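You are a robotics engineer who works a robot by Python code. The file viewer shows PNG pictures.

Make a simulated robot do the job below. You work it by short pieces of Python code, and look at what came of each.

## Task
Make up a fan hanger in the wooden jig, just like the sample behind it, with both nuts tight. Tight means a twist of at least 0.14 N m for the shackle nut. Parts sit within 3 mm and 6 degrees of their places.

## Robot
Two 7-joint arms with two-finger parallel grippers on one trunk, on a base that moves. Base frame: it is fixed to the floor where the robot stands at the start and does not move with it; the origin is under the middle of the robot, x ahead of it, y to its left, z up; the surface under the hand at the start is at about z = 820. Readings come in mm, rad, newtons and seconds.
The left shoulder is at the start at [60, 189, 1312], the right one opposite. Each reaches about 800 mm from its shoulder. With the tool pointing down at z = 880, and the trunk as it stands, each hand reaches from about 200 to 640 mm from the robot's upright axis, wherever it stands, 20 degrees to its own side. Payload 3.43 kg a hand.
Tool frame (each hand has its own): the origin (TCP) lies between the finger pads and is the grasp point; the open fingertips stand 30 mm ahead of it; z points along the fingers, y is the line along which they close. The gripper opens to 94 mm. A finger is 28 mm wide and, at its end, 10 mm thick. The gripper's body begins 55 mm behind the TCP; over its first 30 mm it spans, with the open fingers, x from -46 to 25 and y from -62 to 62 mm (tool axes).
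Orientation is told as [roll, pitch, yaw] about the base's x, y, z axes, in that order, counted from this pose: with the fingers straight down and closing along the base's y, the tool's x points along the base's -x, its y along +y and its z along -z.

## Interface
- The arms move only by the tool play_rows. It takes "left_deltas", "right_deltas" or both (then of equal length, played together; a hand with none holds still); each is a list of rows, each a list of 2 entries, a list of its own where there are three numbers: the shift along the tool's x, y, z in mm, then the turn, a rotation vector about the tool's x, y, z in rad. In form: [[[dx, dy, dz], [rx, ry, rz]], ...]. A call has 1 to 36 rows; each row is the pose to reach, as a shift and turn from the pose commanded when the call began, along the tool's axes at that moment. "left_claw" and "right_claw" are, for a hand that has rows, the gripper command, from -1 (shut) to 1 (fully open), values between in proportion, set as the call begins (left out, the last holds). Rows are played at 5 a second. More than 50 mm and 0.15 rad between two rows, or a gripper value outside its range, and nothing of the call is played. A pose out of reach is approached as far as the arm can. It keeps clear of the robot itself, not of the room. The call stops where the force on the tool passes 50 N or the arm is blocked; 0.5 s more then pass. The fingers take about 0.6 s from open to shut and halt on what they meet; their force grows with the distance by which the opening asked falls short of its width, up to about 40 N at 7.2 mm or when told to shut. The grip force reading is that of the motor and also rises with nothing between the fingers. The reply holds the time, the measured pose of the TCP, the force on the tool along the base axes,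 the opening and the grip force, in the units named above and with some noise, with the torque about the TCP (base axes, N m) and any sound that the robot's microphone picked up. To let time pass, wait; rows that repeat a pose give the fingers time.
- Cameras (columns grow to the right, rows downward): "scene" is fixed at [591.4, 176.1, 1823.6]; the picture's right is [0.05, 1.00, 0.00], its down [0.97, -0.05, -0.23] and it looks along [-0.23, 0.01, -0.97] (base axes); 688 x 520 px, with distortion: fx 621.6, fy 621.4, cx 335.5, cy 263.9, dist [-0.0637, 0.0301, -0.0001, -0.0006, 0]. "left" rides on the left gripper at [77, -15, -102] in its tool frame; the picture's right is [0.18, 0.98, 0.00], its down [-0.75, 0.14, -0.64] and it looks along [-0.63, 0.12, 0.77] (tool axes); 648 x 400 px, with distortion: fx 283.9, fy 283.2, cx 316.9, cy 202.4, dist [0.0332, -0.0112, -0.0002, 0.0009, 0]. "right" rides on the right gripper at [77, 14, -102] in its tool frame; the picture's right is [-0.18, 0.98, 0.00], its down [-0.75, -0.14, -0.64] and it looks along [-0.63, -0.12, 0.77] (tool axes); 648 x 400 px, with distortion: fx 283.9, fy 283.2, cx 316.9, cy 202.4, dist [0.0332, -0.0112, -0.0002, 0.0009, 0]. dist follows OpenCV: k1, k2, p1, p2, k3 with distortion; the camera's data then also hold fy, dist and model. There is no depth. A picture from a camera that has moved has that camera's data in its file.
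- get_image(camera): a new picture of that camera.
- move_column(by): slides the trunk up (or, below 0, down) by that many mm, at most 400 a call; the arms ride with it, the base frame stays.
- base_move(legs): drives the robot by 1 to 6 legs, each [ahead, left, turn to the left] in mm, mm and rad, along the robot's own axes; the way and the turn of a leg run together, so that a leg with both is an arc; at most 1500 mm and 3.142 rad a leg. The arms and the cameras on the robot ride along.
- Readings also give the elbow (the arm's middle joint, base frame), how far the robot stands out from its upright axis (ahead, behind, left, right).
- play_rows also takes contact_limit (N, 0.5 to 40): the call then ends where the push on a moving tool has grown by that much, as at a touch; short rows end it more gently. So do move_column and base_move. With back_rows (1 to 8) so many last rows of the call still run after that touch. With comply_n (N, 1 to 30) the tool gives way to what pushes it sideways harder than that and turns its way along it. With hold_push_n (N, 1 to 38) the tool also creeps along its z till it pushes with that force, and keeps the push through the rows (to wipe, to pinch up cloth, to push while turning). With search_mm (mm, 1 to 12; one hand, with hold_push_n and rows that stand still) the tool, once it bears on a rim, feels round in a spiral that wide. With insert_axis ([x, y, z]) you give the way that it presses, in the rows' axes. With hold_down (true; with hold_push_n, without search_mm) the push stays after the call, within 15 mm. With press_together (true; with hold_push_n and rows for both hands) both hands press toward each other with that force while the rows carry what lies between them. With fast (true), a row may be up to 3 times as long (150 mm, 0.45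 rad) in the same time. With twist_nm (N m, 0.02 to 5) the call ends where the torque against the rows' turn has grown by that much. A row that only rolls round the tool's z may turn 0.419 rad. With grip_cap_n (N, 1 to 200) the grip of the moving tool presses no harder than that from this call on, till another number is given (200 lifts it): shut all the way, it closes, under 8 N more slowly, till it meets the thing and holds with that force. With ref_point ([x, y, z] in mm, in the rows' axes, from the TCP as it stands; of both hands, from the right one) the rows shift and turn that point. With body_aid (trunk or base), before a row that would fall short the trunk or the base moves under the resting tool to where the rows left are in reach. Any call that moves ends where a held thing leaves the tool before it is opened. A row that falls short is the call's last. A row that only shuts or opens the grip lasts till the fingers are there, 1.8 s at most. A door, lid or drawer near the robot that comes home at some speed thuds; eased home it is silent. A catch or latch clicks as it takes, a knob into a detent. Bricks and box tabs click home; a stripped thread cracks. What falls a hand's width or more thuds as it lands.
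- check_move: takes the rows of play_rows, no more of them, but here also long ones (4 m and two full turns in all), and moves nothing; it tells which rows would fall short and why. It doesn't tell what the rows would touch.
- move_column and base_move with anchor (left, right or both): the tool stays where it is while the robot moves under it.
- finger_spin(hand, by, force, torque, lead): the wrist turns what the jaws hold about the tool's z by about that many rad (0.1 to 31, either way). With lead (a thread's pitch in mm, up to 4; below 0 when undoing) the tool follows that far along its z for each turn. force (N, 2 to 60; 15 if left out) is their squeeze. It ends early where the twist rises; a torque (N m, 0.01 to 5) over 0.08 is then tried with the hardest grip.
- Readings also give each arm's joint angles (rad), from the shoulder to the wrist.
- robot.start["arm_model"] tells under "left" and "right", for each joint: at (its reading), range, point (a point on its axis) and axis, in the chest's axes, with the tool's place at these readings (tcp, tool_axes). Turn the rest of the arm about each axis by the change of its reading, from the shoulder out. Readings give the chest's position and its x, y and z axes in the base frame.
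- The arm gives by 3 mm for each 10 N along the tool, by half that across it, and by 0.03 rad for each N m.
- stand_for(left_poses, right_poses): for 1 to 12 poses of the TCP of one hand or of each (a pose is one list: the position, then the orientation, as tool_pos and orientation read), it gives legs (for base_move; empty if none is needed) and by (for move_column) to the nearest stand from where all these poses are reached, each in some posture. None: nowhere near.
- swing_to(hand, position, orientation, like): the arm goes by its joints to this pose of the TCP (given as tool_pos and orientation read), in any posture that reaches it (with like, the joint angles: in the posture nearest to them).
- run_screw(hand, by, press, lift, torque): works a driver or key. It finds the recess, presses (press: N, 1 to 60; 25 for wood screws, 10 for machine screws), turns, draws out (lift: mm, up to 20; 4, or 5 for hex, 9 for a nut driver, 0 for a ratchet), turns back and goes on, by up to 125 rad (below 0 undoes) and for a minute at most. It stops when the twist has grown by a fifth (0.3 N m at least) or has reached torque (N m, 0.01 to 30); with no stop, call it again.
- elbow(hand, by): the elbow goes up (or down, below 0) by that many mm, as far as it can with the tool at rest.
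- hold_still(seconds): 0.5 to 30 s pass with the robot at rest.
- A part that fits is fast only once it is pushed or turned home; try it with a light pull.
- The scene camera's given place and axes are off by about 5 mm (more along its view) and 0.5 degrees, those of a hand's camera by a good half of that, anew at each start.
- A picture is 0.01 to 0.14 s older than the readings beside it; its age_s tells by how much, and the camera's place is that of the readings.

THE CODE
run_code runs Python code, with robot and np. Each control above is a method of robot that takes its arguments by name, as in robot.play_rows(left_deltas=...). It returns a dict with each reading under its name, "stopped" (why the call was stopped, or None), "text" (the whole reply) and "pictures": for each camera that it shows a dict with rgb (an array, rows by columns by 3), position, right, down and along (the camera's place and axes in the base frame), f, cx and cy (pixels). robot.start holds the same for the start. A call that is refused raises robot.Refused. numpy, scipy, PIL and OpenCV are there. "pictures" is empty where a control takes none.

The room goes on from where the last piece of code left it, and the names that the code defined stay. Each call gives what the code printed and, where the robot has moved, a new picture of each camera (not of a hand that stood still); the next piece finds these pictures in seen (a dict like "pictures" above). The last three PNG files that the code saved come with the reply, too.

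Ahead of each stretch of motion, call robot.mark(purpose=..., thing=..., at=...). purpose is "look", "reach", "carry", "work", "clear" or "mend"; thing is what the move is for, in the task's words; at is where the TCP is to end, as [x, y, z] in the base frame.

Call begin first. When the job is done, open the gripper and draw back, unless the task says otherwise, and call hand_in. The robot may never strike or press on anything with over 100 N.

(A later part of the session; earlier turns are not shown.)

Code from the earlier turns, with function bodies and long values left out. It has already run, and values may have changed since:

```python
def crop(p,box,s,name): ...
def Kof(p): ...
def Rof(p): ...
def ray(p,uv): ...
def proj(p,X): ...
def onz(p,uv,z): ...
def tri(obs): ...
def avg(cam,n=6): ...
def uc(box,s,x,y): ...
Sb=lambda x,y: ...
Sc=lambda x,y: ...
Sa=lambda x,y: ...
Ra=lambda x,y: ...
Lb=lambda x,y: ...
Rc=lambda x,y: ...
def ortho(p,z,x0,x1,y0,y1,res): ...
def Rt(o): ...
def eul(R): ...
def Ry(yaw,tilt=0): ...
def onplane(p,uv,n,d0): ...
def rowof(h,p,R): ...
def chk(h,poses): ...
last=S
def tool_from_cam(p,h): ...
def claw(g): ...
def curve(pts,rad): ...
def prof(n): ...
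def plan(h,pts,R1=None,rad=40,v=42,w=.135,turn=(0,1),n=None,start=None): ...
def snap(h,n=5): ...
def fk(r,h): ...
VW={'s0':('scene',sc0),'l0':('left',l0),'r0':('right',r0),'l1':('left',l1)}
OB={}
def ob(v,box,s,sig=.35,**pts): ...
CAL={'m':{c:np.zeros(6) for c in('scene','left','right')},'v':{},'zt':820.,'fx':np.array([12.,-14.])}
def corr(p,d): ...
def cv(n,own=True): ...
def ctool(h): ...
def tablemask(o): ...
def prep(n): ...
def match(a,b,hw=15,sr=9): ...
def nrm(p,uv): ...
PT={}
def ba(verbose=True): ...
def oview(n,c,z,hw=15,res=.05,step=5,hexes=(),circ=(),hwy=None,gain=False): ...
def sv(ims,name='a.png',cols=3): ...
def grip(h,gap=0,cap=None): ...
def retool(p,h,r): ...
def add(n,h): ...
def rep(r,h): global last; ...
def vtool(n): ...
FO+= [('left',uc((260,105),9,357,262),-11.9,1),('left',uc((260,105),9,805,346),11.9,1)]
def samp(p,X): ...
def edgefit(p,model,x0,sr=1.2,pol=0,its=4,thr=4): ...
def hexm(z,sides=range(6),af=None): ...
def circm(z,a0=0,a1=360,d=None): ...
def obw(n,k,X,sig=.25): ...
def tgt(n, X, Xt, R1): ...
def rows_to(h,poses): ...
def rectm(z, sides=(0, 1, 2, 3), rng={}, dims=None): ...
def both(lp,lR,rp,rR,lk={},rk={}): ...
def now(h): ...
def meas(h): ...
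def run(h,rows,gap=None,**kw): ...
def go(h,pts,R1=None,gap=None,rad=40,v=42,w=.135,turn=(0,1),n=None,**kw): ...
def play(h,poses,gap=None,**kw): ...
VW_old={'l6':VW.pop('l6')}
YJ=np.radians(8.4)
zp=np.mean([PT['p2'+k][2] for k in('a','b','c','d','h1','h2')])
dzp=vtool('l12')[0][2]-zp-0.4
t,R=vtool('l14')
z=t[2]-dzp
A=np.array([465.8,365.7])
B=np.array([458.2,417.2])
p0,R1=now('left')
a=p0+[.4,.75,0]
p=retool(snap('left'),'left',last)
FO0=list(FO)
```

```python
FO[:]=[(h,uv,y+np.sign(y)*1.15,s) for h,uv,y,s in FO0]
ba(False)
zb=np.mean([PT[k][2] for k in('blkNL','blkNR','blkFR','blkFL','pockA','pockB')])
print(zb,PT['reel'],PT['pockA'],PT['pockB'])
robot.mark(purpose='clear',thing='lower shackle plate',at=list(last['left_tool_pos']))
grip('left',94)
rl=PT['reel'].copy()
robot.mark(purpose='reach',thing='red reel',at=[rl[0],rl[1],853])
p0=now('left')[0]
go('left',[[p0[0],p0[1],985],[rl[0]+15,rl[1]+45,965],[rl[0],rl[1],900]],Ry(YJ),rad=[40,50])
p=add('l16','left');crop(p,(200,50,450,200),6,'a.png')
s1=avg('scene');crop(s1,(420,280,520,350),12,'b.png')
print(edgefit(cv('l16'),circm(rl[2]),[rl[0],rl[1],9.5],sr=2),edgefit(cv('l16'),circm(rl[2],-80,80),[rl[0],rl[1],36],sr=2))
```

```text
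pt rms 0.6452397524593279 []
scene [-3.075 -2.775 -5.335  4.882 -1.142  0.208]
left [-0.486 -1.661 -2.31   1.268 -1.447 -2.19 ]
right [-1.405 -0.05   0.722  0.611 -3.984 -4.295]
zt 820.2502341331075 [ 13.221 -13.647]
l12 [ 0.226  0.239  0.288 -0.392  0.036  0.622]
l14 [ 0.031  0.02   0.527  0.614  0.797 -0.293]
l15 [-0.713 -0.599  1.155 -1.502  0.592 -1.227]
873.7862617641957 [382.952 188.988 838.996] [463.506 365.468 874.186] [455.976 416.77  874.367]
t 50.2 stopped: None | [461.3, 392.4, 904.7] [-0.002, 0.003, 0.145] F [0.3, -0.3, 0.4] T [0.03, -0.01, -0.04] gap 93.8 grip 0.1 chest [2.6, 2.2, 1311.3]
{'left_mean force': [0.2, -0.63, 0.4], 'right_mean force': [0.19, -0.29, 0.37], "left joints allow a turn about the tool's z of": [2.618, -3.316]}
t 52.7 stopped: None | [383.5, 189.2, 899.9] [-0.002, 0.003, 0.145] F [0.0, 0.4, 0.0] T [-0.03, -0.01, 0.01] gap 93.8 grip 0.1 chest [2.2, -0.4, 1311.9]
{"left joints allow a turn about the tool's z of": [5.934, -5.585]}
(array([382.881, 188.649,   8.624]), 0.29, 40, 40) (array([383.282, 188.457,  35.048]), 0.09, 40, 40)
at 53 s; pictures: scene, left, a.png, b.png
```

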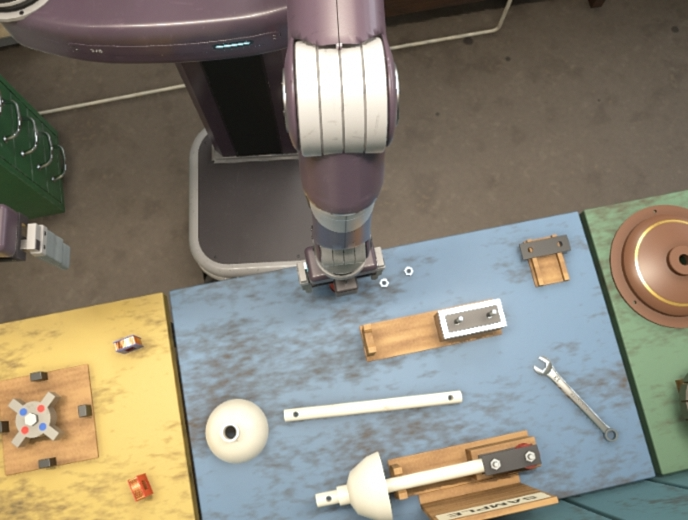

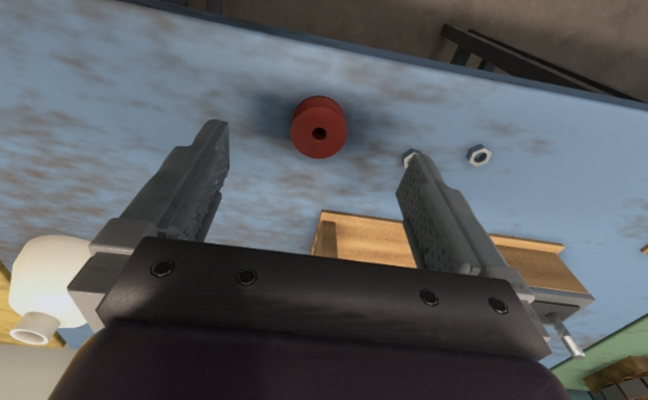

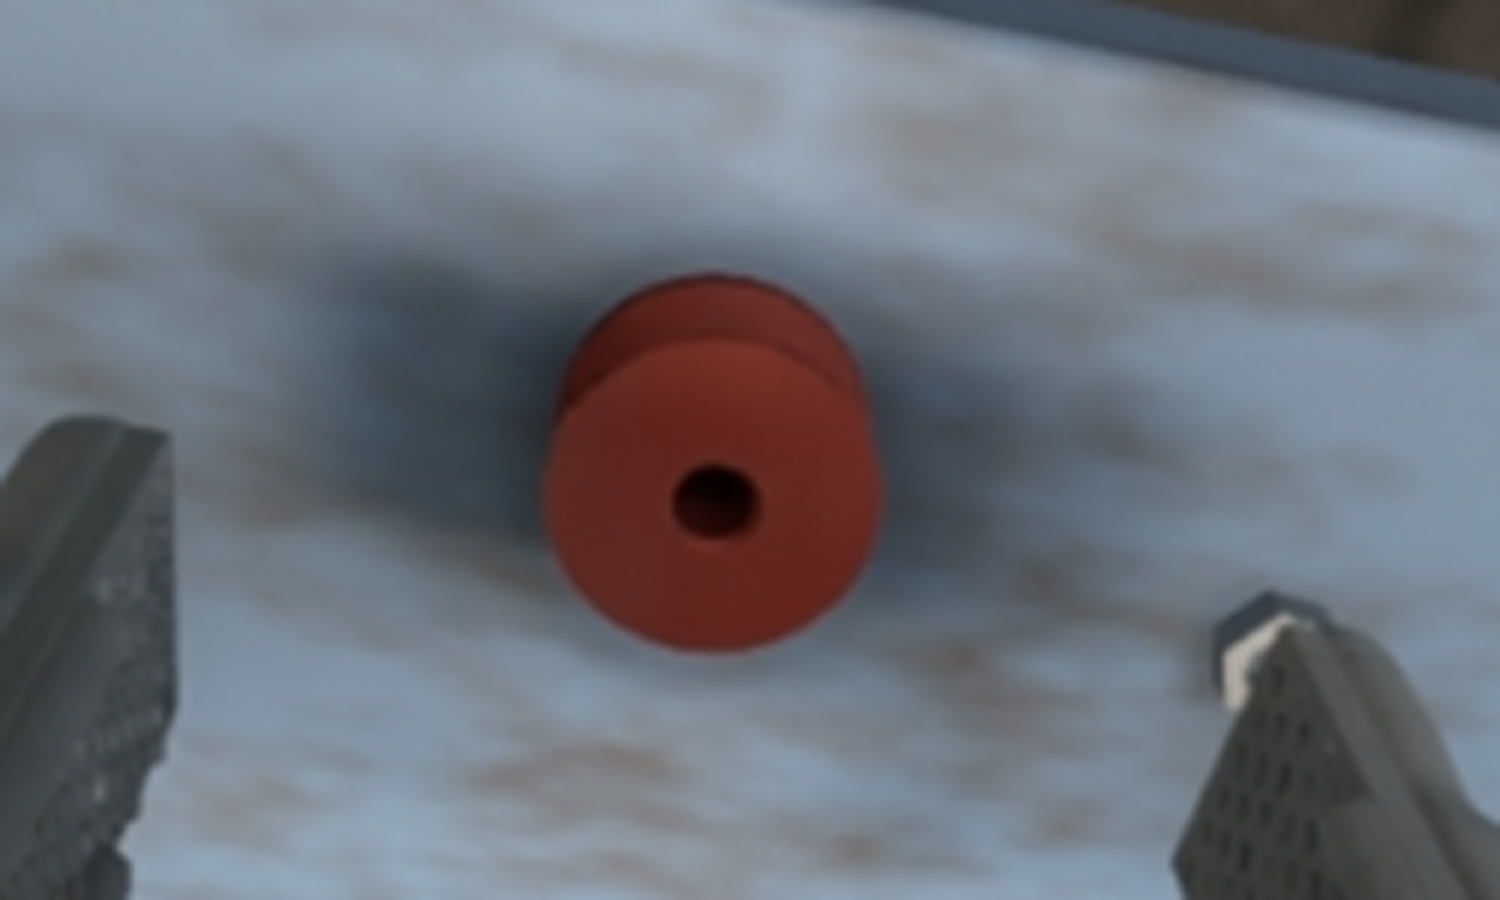

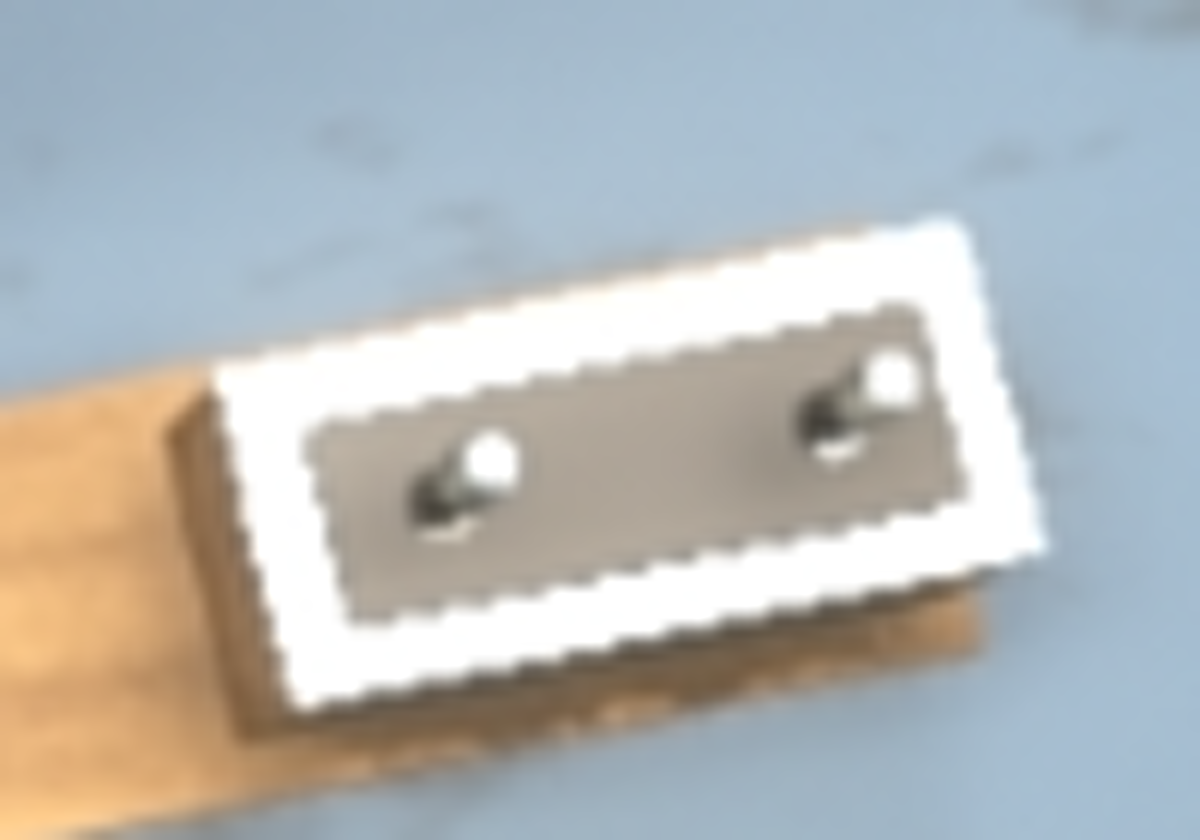

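```python
ob('l16',(200,50),6,reel=(716,505))
ob('l16',(0,0),1,sig=.7,nut2=(480.5,157.5),baseNL=(321,211.5))
print([match('l16',b) for b in('l0','r0','s0','l9')]);ba(False)
off=now('left')[0]-vtool('l16')[0];rl=PT['reel'].copy();print(off,rl)
g=np.array([rl[0],rl[1],CAL['zt']+31.2])+off
go('left',[g+[0,0,20],g],Ry(YJ),gap=48,v=16,rad=10)
grip('left')
add('l17','left')
B=PT['pockB'][:2]+[.25,0]
robot.mark(purpose='carry',thing='red reel',at=[B[0],B[1],908])
p0=now('left')[0]
go('left',[[p0[0],p0[1],965],[B[0],B[1],985],[B[0],B[1],958]],Ry(YJ),rad=[50,24])
p=add('l18','left');crop(p,(150,50,420,210),6,'a.png')
```

```text
[11, 26, 37, 1]
pt rms 0.6449905495508514 []
scene [-2.822 -2.916 -5.62   4.736 -1.441  0.441]
left [-0.504 -1.599 -2.242  1.335 -1.423 -2.207]
right [-1.445  0.08   0.519  0.696 -4.256 -4.235]
zt 820.2448098903251 [ 13.15  -13.705]
l14 [ 0.006  0.027  0.472  0.571  0.663 -0.196]
l15 [-0.748 -0.596  1.107 -1.537  0.493 -1.134]
l16 [ 0.185  0.024  0.738  0.491  1.767 -1.251]
[-0.281 -0.53   0.591] [382.945 189.203 839.306]
t 54.0 stopped: None | [383.3, 189.1, 851.5] [-0.002, 0.005, 0.145] F [-0.6, 0.5, -0.3] T [0.01, 0.01, -0.02] gap 48.0 grip 0.1 chest [2.3, -0.4, 1311.7]
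{"left joints allow a turn about the tool's z of": [5.934, -5.585]}
t 54.8 stopped: None | [382.9, 189.2, 851.9] [-0.002, 0.001, 0.147] F [-0.1, -0.2, 0.1] T [0.0, 0.01, 0.0] gap 32.9 grip 39.5 chest [2.2, -0.4, 1311.6]
{'left_mean force': [-0.05, 0.08, -0.24], 'right_mean force': [-0.21, 0.15, 0.17], "left joints allow a turn about the tool's z of": [5.934, -5.585]}
t 57.4 stopped: None | [456.3, 415.6, 957.3] [-0.002, 0.001, 0.147] F [-0.1, 0.9, 0.2] T [0.0, 0.02, -0.02] gap 32.9 grip 40.2 chest [2.7, 0.6, 1312.0]
{"left joints allow a turn about the tool's z of": [2.618, -3.316]}
at 57 s; pictures: scene, left, a.png
```

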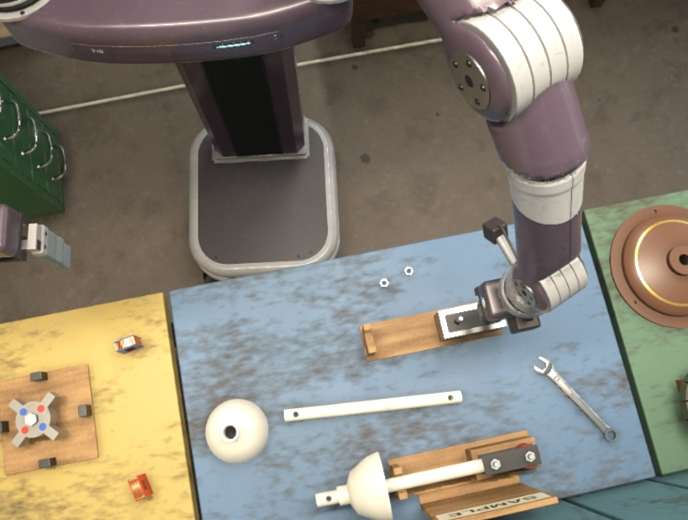

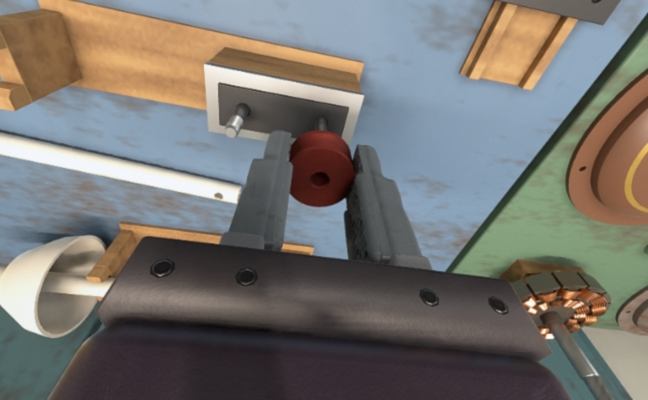

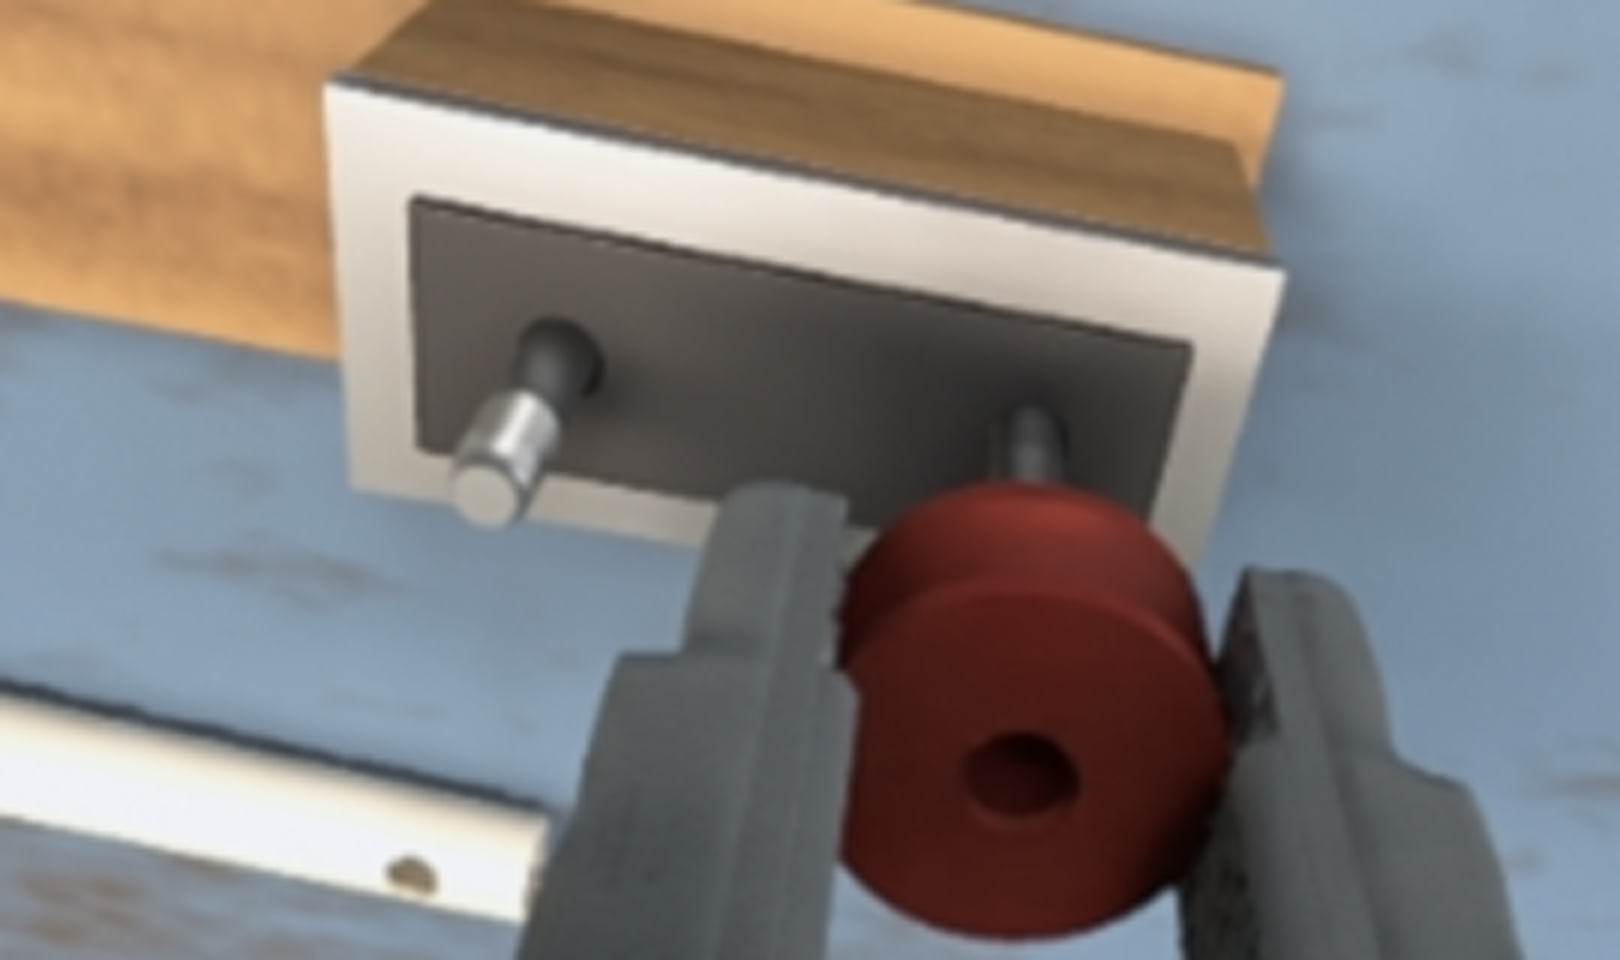

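```python
ob('l18',(150,50),6,blkNL=(324,83),blkNR=(1288,274),blkFL=(353,485),baseNR=(1285,78),rodhR=(412,877),tipA=(487,497))
print([match('l18',b) for b in('l14','l4','s0')],[match('l17',b) for b in('l16','s0')]);ba(False)
t,R=vtool('l18');dz=vtool('l17')[0][2]-CAL['zt'];zl=t[2]-dz;print(t,dz,zl,PT['pockB'],PT['tipB'],PT['pockA'],PT['tipA'])
print('bore',edgefit(cv('l18'),circm(zl+19,90,270),[t[0],t[1],9.5],sr=2),edgefit(cv('l18'),circm(zl+19),[t[0],t[1],9.5],sr=2))
print('top far',edgefit(cv('l18'),circm(zl+19,-40,50,35.5),[t[0],t[1]],sr=2),'bottom near',edgefit(cv('l18'),circm(zl,140,240,35.5),[t[0],t[1]],sr=2))
sv([oview('l18',t,zl+19,hw=22,res=.075,circ=[(*B,9.5),(*B,35.5)],gain=True),oview('l18',t,zl,hw=22,res=.075,circ=[(*B,35.5)],gain=True)])
```

```text
[13, 25, 21] [10, 26]
pt rms 0.6375801622048034 []
scene [-2.894 -3.046 -5.411  4.705 -1.288  0.581]
left [-0.477 -1.65  -2.299  1.41  -1.551 -2.08 ]
right [-1.409 -0.024  0.531  0.735 -4.303 -4.089]
zt 820.3118928334364 [ 13.233 -13.639]
l16 [ 0.249  0.079  0.75   0.49   1.926 -1.278]
l17 [-0.746 -0.064 -0.186 -0.149 -0.715 -0.216]
l18 [ 0.282 -0.422  0.115  1.034 -0.359  0.218]
[455.887 415.707 956.857] 31.70179312363257 925.1550567346552 [455.996 416.751 874.422] [456.538 416.729 910.203] [463.494 365.45  874.28 ] [464.544 365.51  910.132]
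bore (array([456.784, 415.784,  10.241]), 0.08, 40, 40) (array([455.853, 415.595,   8.726]), 0.35, 40, 40)
top far (array([456.229, 415.713]), 0.08, 40, 40) bottom near (array([456.759, 415.673]), 0.44, 40, 40)
at 57 s; pictures: a.png
```

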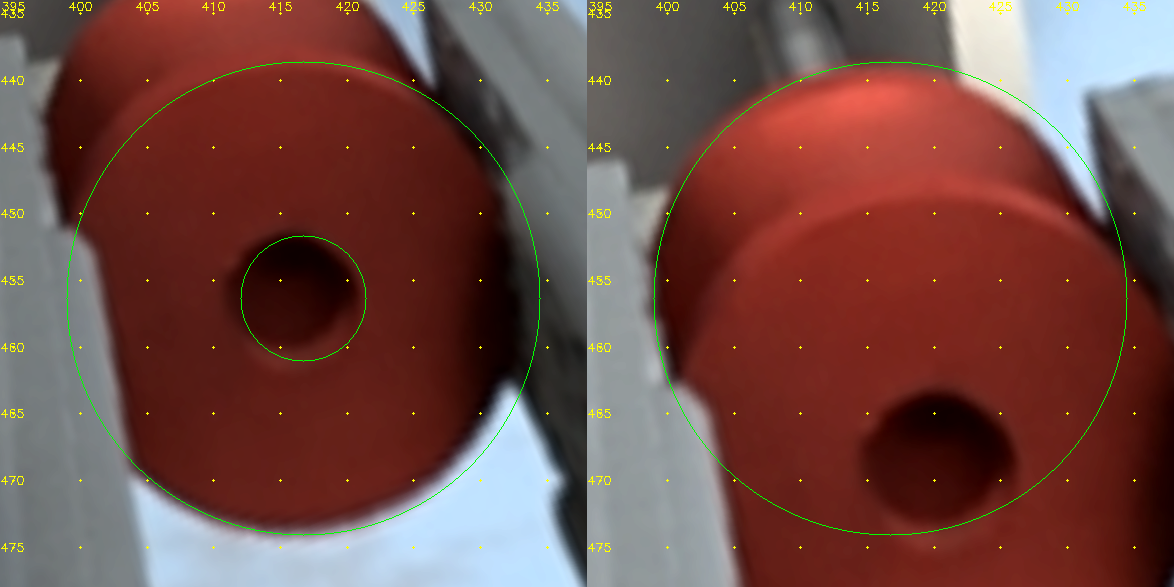

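```python
p0,R1=now('left');a=p0+[0,.9,0]
play('left',[(a-[0,0,d],R1) for d in(5,10,14,17,20,24,29,34,39,43,46,48,49.5)],contact_limit=4)
p=retool(snap('left'),'left',last);crop(p,(150,70,440,240),6,'a.png')
print(PT['rodhL'],PT['rodhR'],PT['postN'],PT['postF'])
sv([oview(n,PT['rodhR'],838.5,hw=18,hwy=25,res=.1) for n in('s0','r0','l4','l14','l15','l18')]+[oview(n,PT['rodhL'],838.5,hw=18,hwy=25,res=.1) for n in('s0','r0','l0','l9','r1')],'b.png')
```

```text
t 60.6 stopped: None | [455.8, 417.0, 908.4] [-0.002, 0.001, 0.147] F [0.2, -0.5, -0.1] T [0.0, 0.0, 0.01] gap 32.9 grip 39.5 chest [2.7, 0.7, 1311.9]
{"left joints allow a turn about the tool's z of": [2.618, -3.316]}
[590.339 109.214 838.402] [577.955 352.278 838.339] [466.68  226.129 890.001] [500.456 231.149 889.039]
at 61 s; pictures: scene, left, a.png, b.png
```

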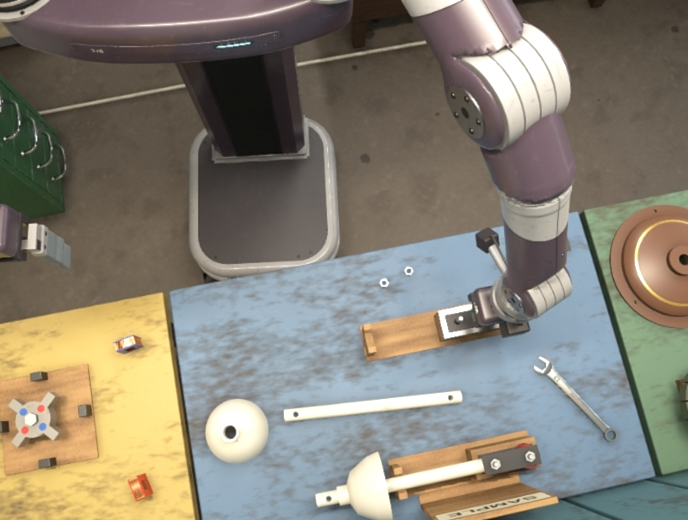

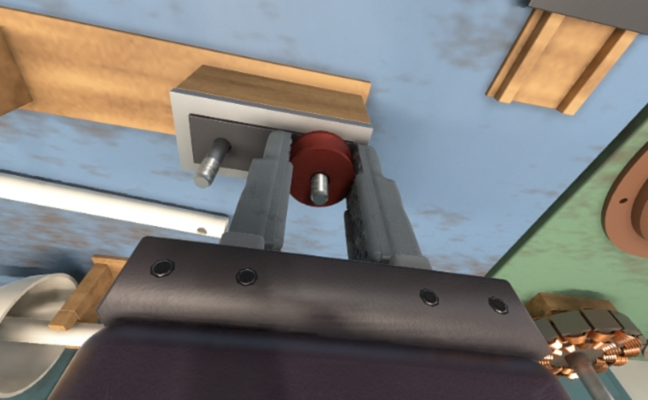

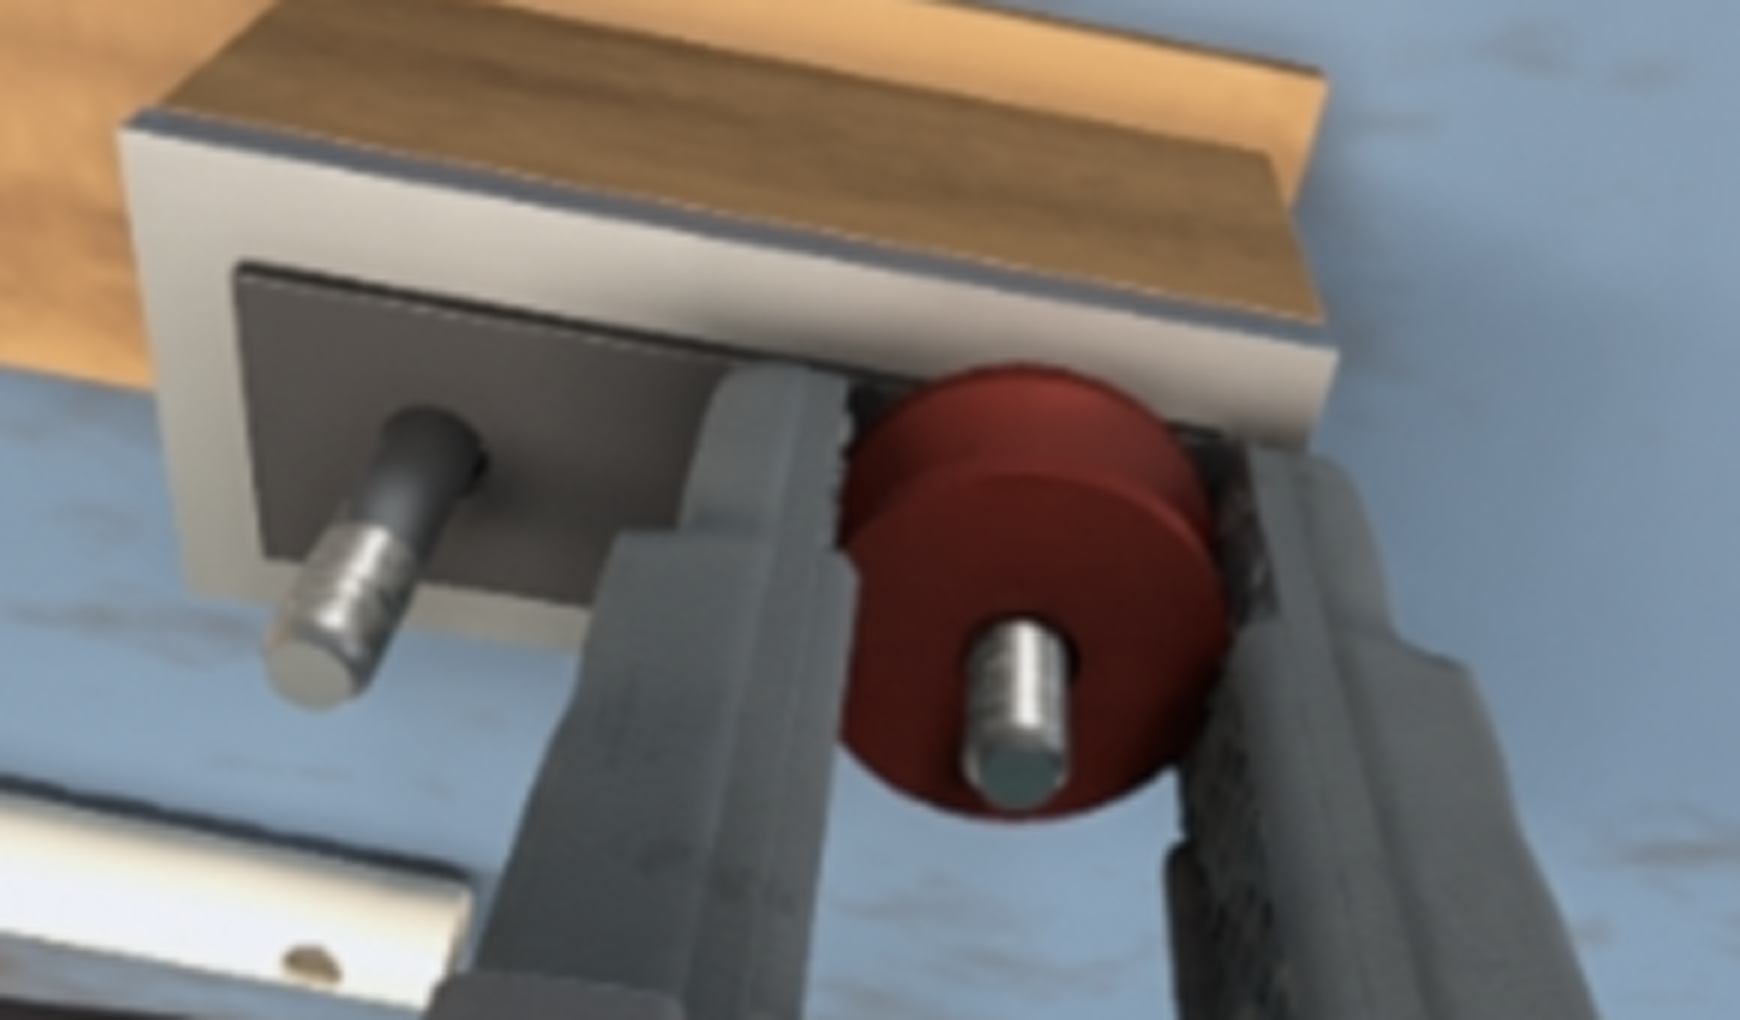

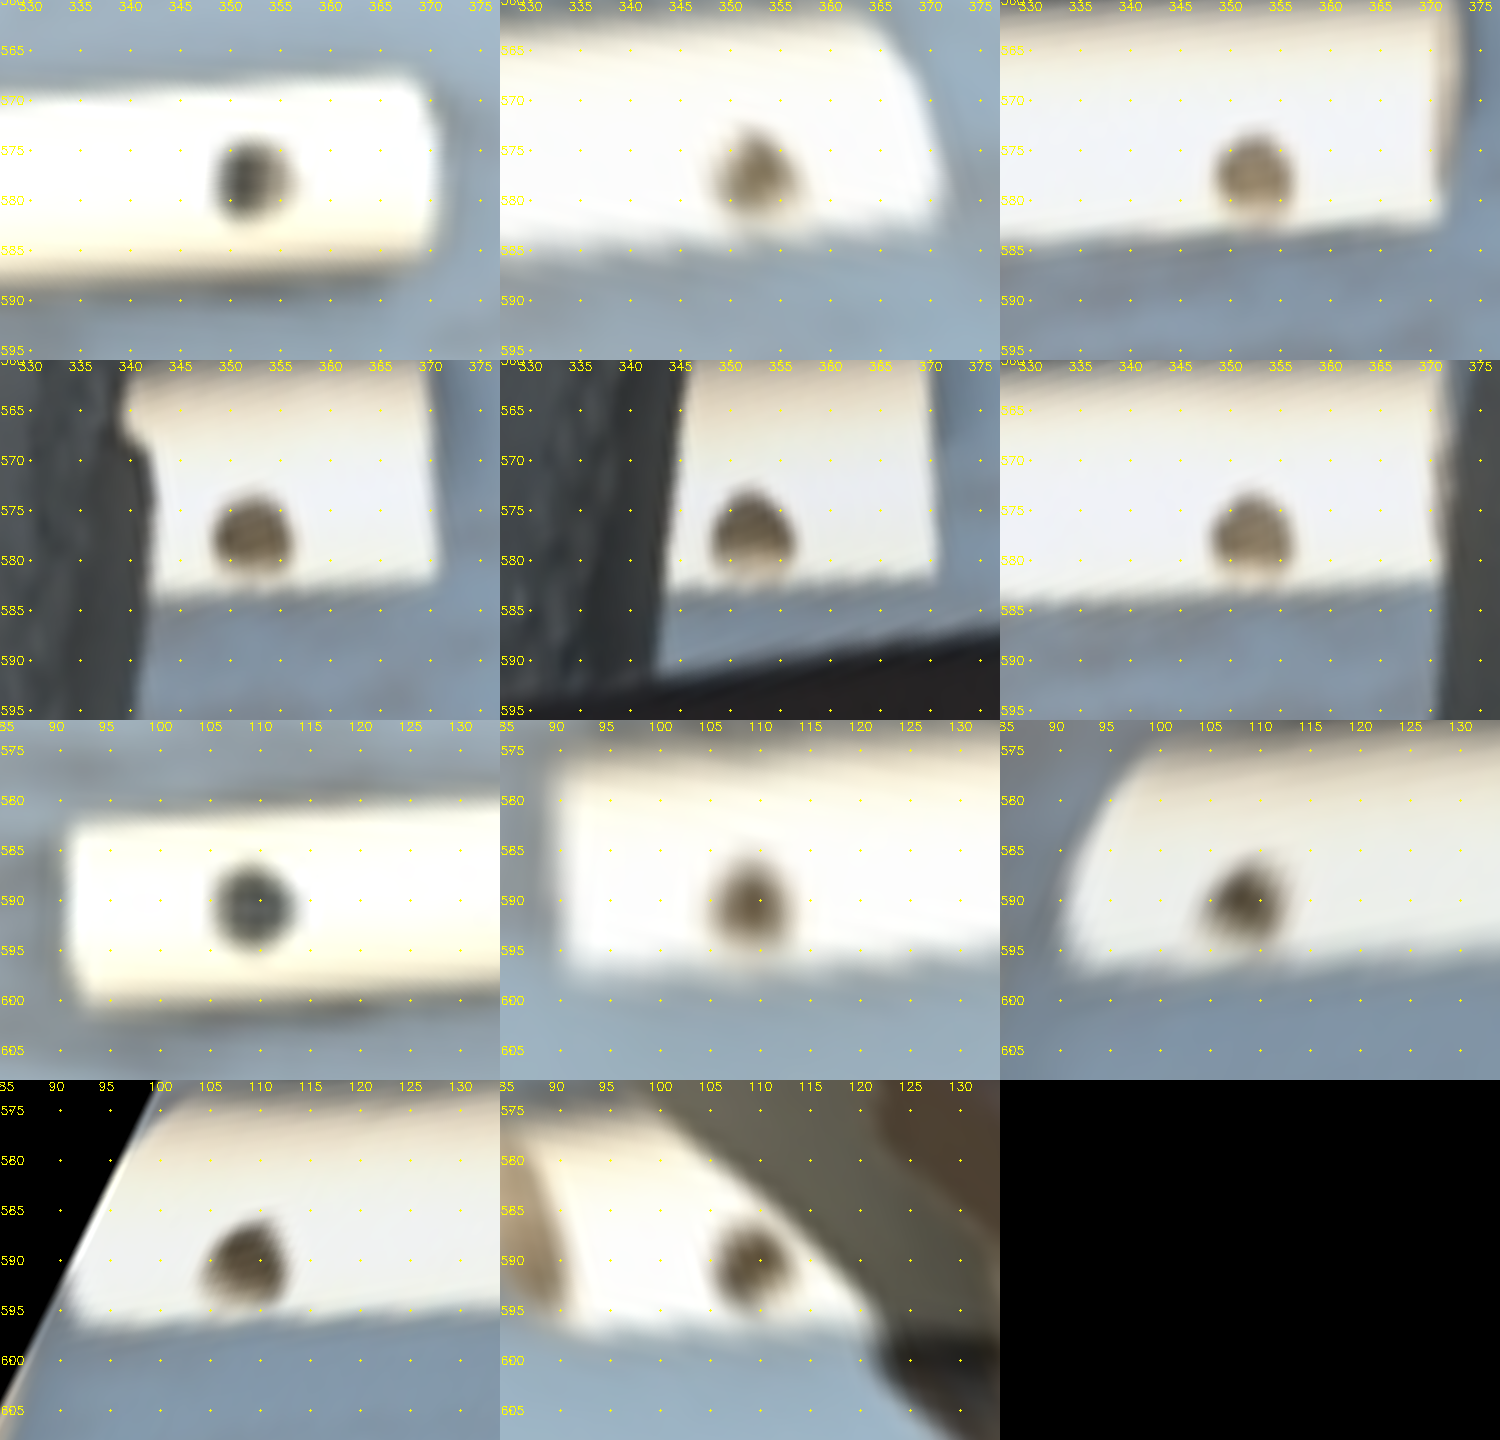

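```python
d=PT['rodhR']-PT['rodhL'];d[2]=0;d/=np.linalg.norm(d);yr=np.arctan2(-d[0],d[1])-np.pi/2
gr=PT['rodhR']-55*d;print(gr,yr)
robot.mark(purpose='clear',thing='red reel',at=list(last['left_tool_pos']))
grip('left',46)
p0=now('left')[0]
rows=plan('left',[[p0[0],p0[1],990],[gr[0],gr[1],985],[gr[0],gr[1],905]],Ry(yr),rad=[35,50],turn=(.14,.93),w=.145)
c=robot.check_move(left_deltas=rows)['text'];print(len(rows),c)
if c=='every row is in reach':
    robot.mark(purpose='reach',thing='down rod',at=[gr[0],gr[1],853.5])
    run('left',rows)
    p=add('l19','left');crop(p,(0,0,648,300),2.7,'a.png')
```

```text
[580.754 297.349 838.339] -1.519893060096632
t 61.1 stopped: None | [455.0, 418.3, 907.9] [-0.004, 0.003, 0.147] F [0.4, 0.8, 0.5] T [0.0, 0.01, 0.01] gap 45.6 grip 0.1 chest [2.7, 0.8, 1312.0]
{'left_mean force': [0.11, -0.25, 0.25], 'right_mean force': [0.05, -0.2, 0.13], "left joints allow a turn about the tool's z of": [2.618, -3.316]}
19 every row is in reach
t 66.0 stopped: None | [580.9, 296.0, 905.5] [-0.004, 0.0, -1.519] F [-0.4, 0.4, -0.4] T [0.04, -0.01, -0.01] gap 45.6 grip 0.0 chest [3.2, 0.2, 1312.0]
{"left joints allow a turn about the tool's z of": [1.222, -4.712]}
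at 66 s; pictures: scene, left, a.png
```

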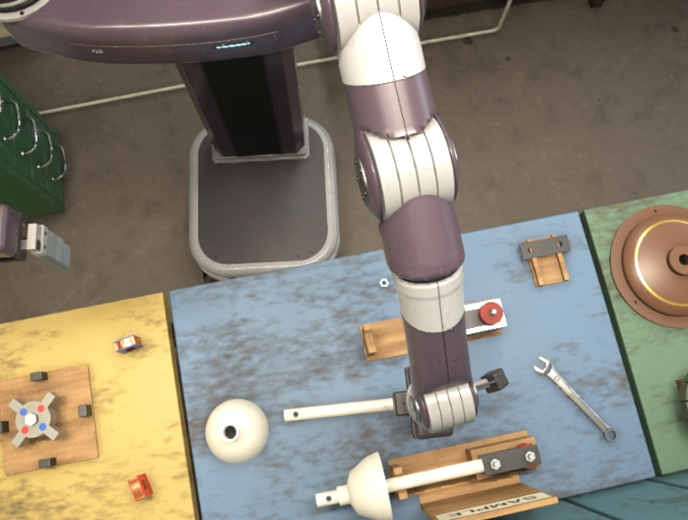

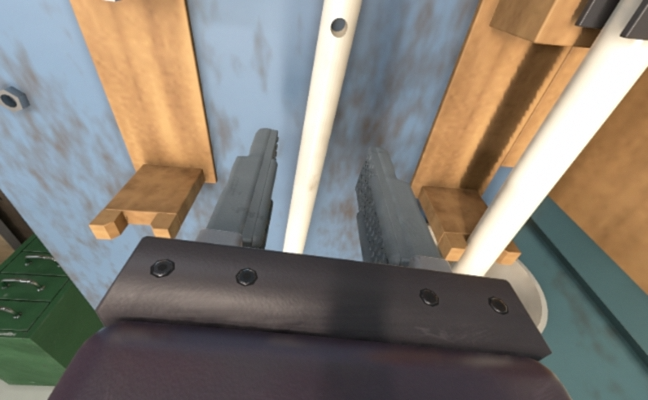

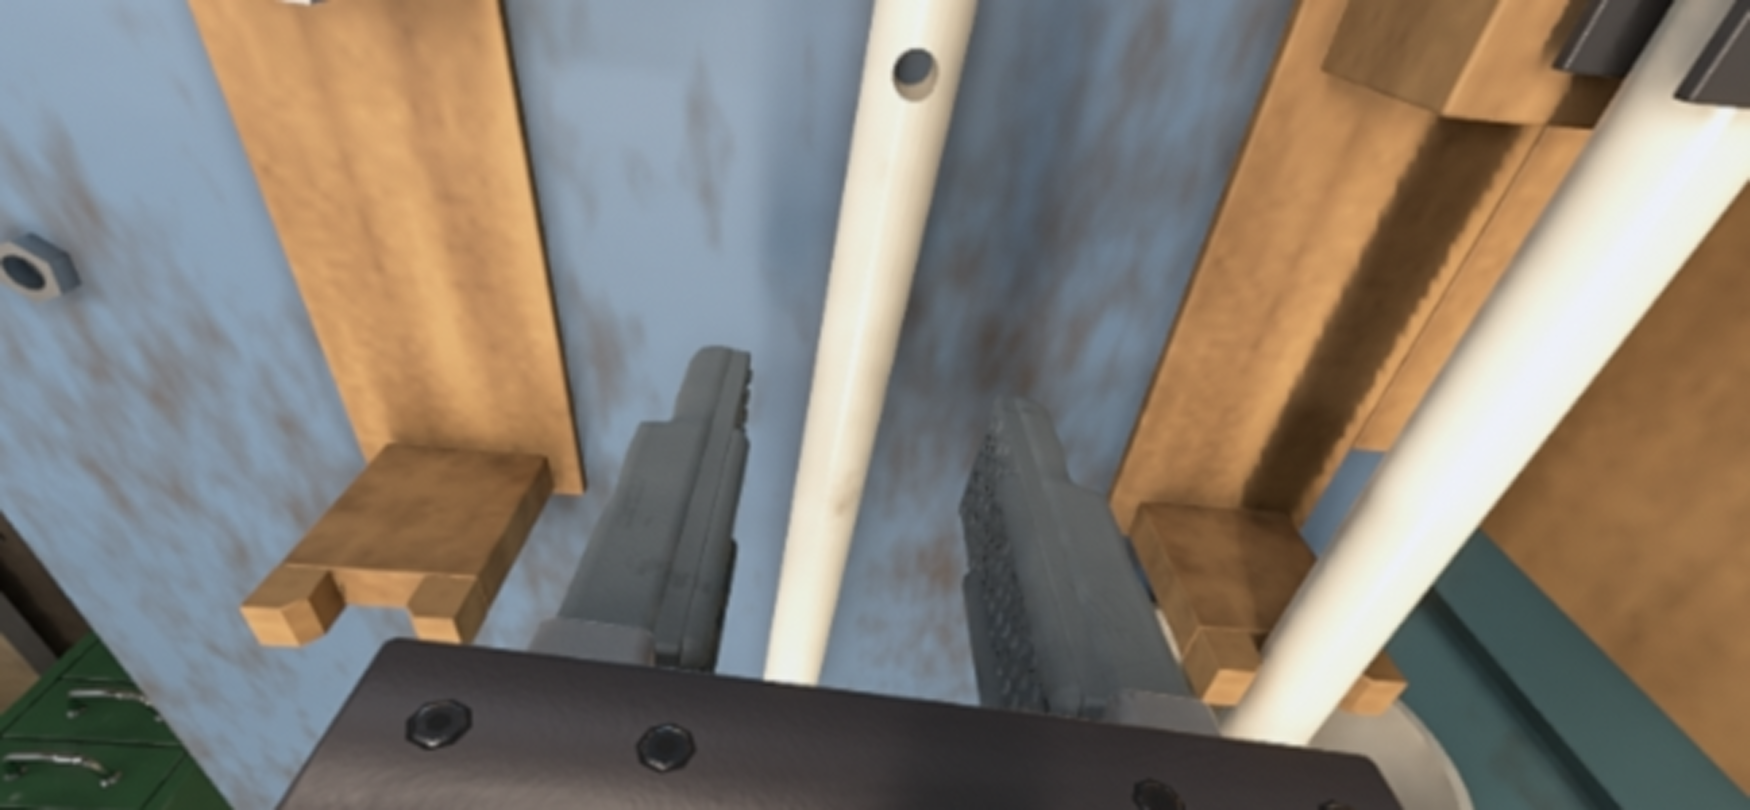

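```python
ob('l19',(0,0),2.7,sig=.5,rodhR=(915,74),nut2=(20,270),postN=(268,628),postF=(436,629))
print([match('l19',b) for b in('l0','l9','s0','r0','l4')]);ba(False)
def cylm(p,P0,dirn,ss,rad=None,sides=(1,-1),free='h'):
    # x: offset at P0, slope(mm/100mm), [radius]; offset along horizontal normal (h) or vertical (v)
    P0=np.array(P0,float);dirn=np.array(dirn,float);nh=np.array([dirn[1],-dirn[0],0]) if free=='h' else np.array([0,0,1.])
    def m(x):
        r_=rad or x[2];dd=dirn+nh*x[1]/100;dd/=np.linalg.norm(dd);C=P0+nh*x[0]+np.array(ss)[:,None]*dd
        v=p['position']-C[0];v=v-dd*(v@dd);D=np.linalg.norm(v);v/=D;w=np.cross(dd,v);c=r_/D
        N=np.vstack([np.tile(c*v+s*np.sqrt(1-c*c)*w,(len(C),1)) for s in sides])
        return np.vstack([C]*len(sides))+N*r_,N
    return m
H=PT['rodhR'].copy();P0=[H[0],H[1],CAL['zt']+9.5];print(H,now('left')[0]-vtool('l19')[0])
print(edgefit(cv('l19'),cylm(cv('l19'),P0,d,np.linspace(-180,10,30)),[0,0,9.5],sr=2))
print(edgefit(cv('s0'),cylm(cv('s0'),P0,d,np.linspace(-250,10,30)),[0,0,9.5],sr=2))
print(edgefit(cv('l19'),circm(838.7),[H[0],H[1],9],sr=1.5))
sv([oview('l19',H,838.7,circ=[(H[0],H[1],9)]),oview('l19',H,821,circ=[(H[0],H[1],9)]),oview('l19',(484,228),890,hw=30,res=.1),oview('l9',(484,228),890,hw=30,res=.1),oview('l10',(484,228),890,hw=30,res=.1),oview('s0',(484,228),890,hw=30,res=.1)])
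```

```text
[0, 1, 4, 4, 0]
pt rms 6.0122664340417415 [('nut2', 's0', 11.7), ('nut2', 'r0', 10.4), ('nut2', 'l0', 7.0), ('nut2', 'l1', 10.9), ('nut2', 'l2', 18.3), ('nut2', 'l16', 21.9), ('nut2', 'l19', 71.9)]
scene [-2.804 -3.937 -4.996  4.555 -1.365  0.557]
left [-0.311 -2.121 -2.778  1.497 -1.594 -2.11 ]
right [-1.494 -0.566  0.165  0.704 -4.262 -4.097]
zt 820.3878867179274 [ 13.878 -13.18 ]
l17 [-0.635 -0.069 -0.15  -0.162 -0.655 -0.198]
l18 [ 0.371 -0.462  0.158  1.059 -0.323  0.19 ]
l19 [ 0.643  0.705 -0.227 -0.165  0.09   0.159]
[577.668 352.464 837.854] [-0.735  0.248 -0.638]
(array([-0.018, -0.057,  9.474]), 0.08, 60, 60)
(array([-0.986, -0.226,  9.108]), 0.2, 60, 60)
(array([577.718, 352.967,   8.549]), 0.06, 40, 40)
at 66 s; pictures: a.png
```

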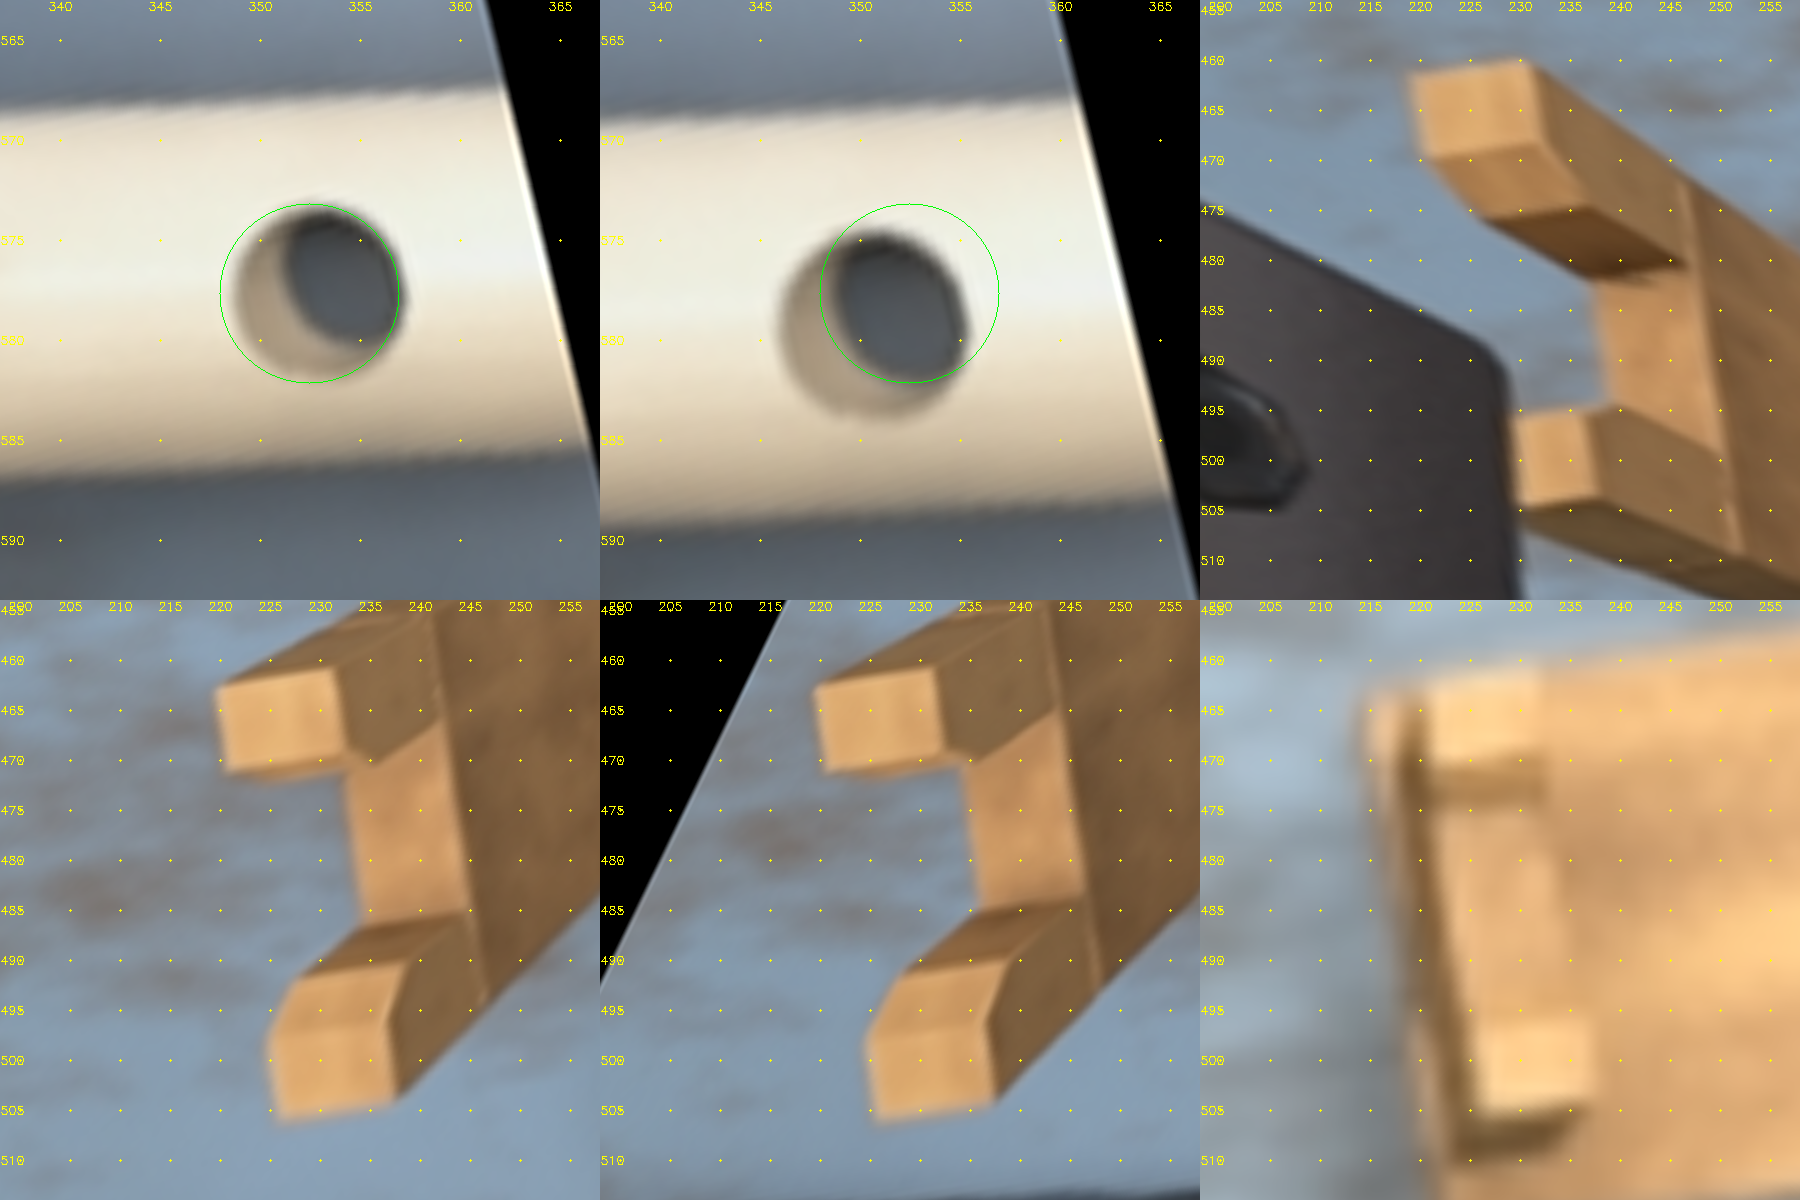

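```python
OB['nut1']['l19']=OB['nut2'].pop('l19');del OB['postF']['l19']
obw('l19','postN',[464.9,225.6,890]);obw('l9','postN',[466,226.1,890]);obw('l10','postN',[466,226,890]);obw('l9','postF',[501.3,231,890]);obw('l10','postF',[501.3,231,890])
ba(False);print([match('l19',b) for b in('l0','l9','s0','r0','l4')]);ba(False)
H=PT['rodhR'].copy();P0=[H[0],H[1],CAL['zt']+9.5];off=now('left')[0]-vtool('l19')[0];print(H,off,eul(vtool('l19')[1]))
f=edgefit(cv('l19'),cylm(cv('l19'),P0,d,np.linspace(-180,10,30)),[0,0,9.5],sr=2);print(f)
print(edgefit(cv('l19'),circm(838.7),[H[0],H[1],9],sr=1.5))
print([PT[k] for k in('postN','postF','pockA','pockB','tipA','tipB')])
```

```text
pt rms 0.7148519215697601 [('postF', 'l1', 2.7), ('postF', 'l4', 3.5)]
scene [-2.802 -3.205 -5.142  4.715 -1.296  0.429]
left [-0.415 -1.817 -2.346  1.267 -1.419 -2.24 ]
right [-1.381 -0.169  0.539  0.79  -4.227 -4.202]
zt 820.3093157742836 [ 13.405 -13.508]
l17 [-0.691 -0.039 -0.187 -0.169 -0.683 -0.195]
l18 [ 0.321 -0.458  0.081  1.078 -0.354  0.264]
l19 [ 0.44   0.301  0.415 -0.659  0.655 -0.513]
[0, 1, 4, 4, 0]
pt rms 0.7146646909188071 [('postF', 'l1', 2.7), ('postF', 'l4', 3.5)]
scene [-2.805 -3.207 -5.139  4.718 -1.293  0.429]
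left [-0.415 -1.821 -2.35   1.265 -1.415 -2.244]
right [-1.381 -0.174  0.537  0.791 -4.226 -4.201]
zt 820.3102189592181 [ 13.41  -13.505]
l17 [-0.69  -0.039 -0.187 -0.169 -0.683 -0.193]
l18 [ 0.321 -0.459  0.081  1.079 -0.355  0.267]
l19 [ 0.444  0.302  0.417 -0.691  0.679 -0.555]
[577.532 352.393 838.495] [-0.649  0.429  0.072] [-0.004 -0.001 -1.518]
(array([-0.07 , -0.182,  9.44 ]), 0.09, 60, 60)
(array([577.539, 352.294,   8.496]), 0.06, 40, 40)
[array([466.162, 226.613, 890.573]), array([501.458, 231.239, 890.023]), array([463.257, 365.511, 874.264]), array([455.749, 416.803, 874.431]), array([464.315, 365.566, 910.083]), array([456.222, 416.722, 910.258])]
at 66 s; pictures: none, as the robot has not moved
```

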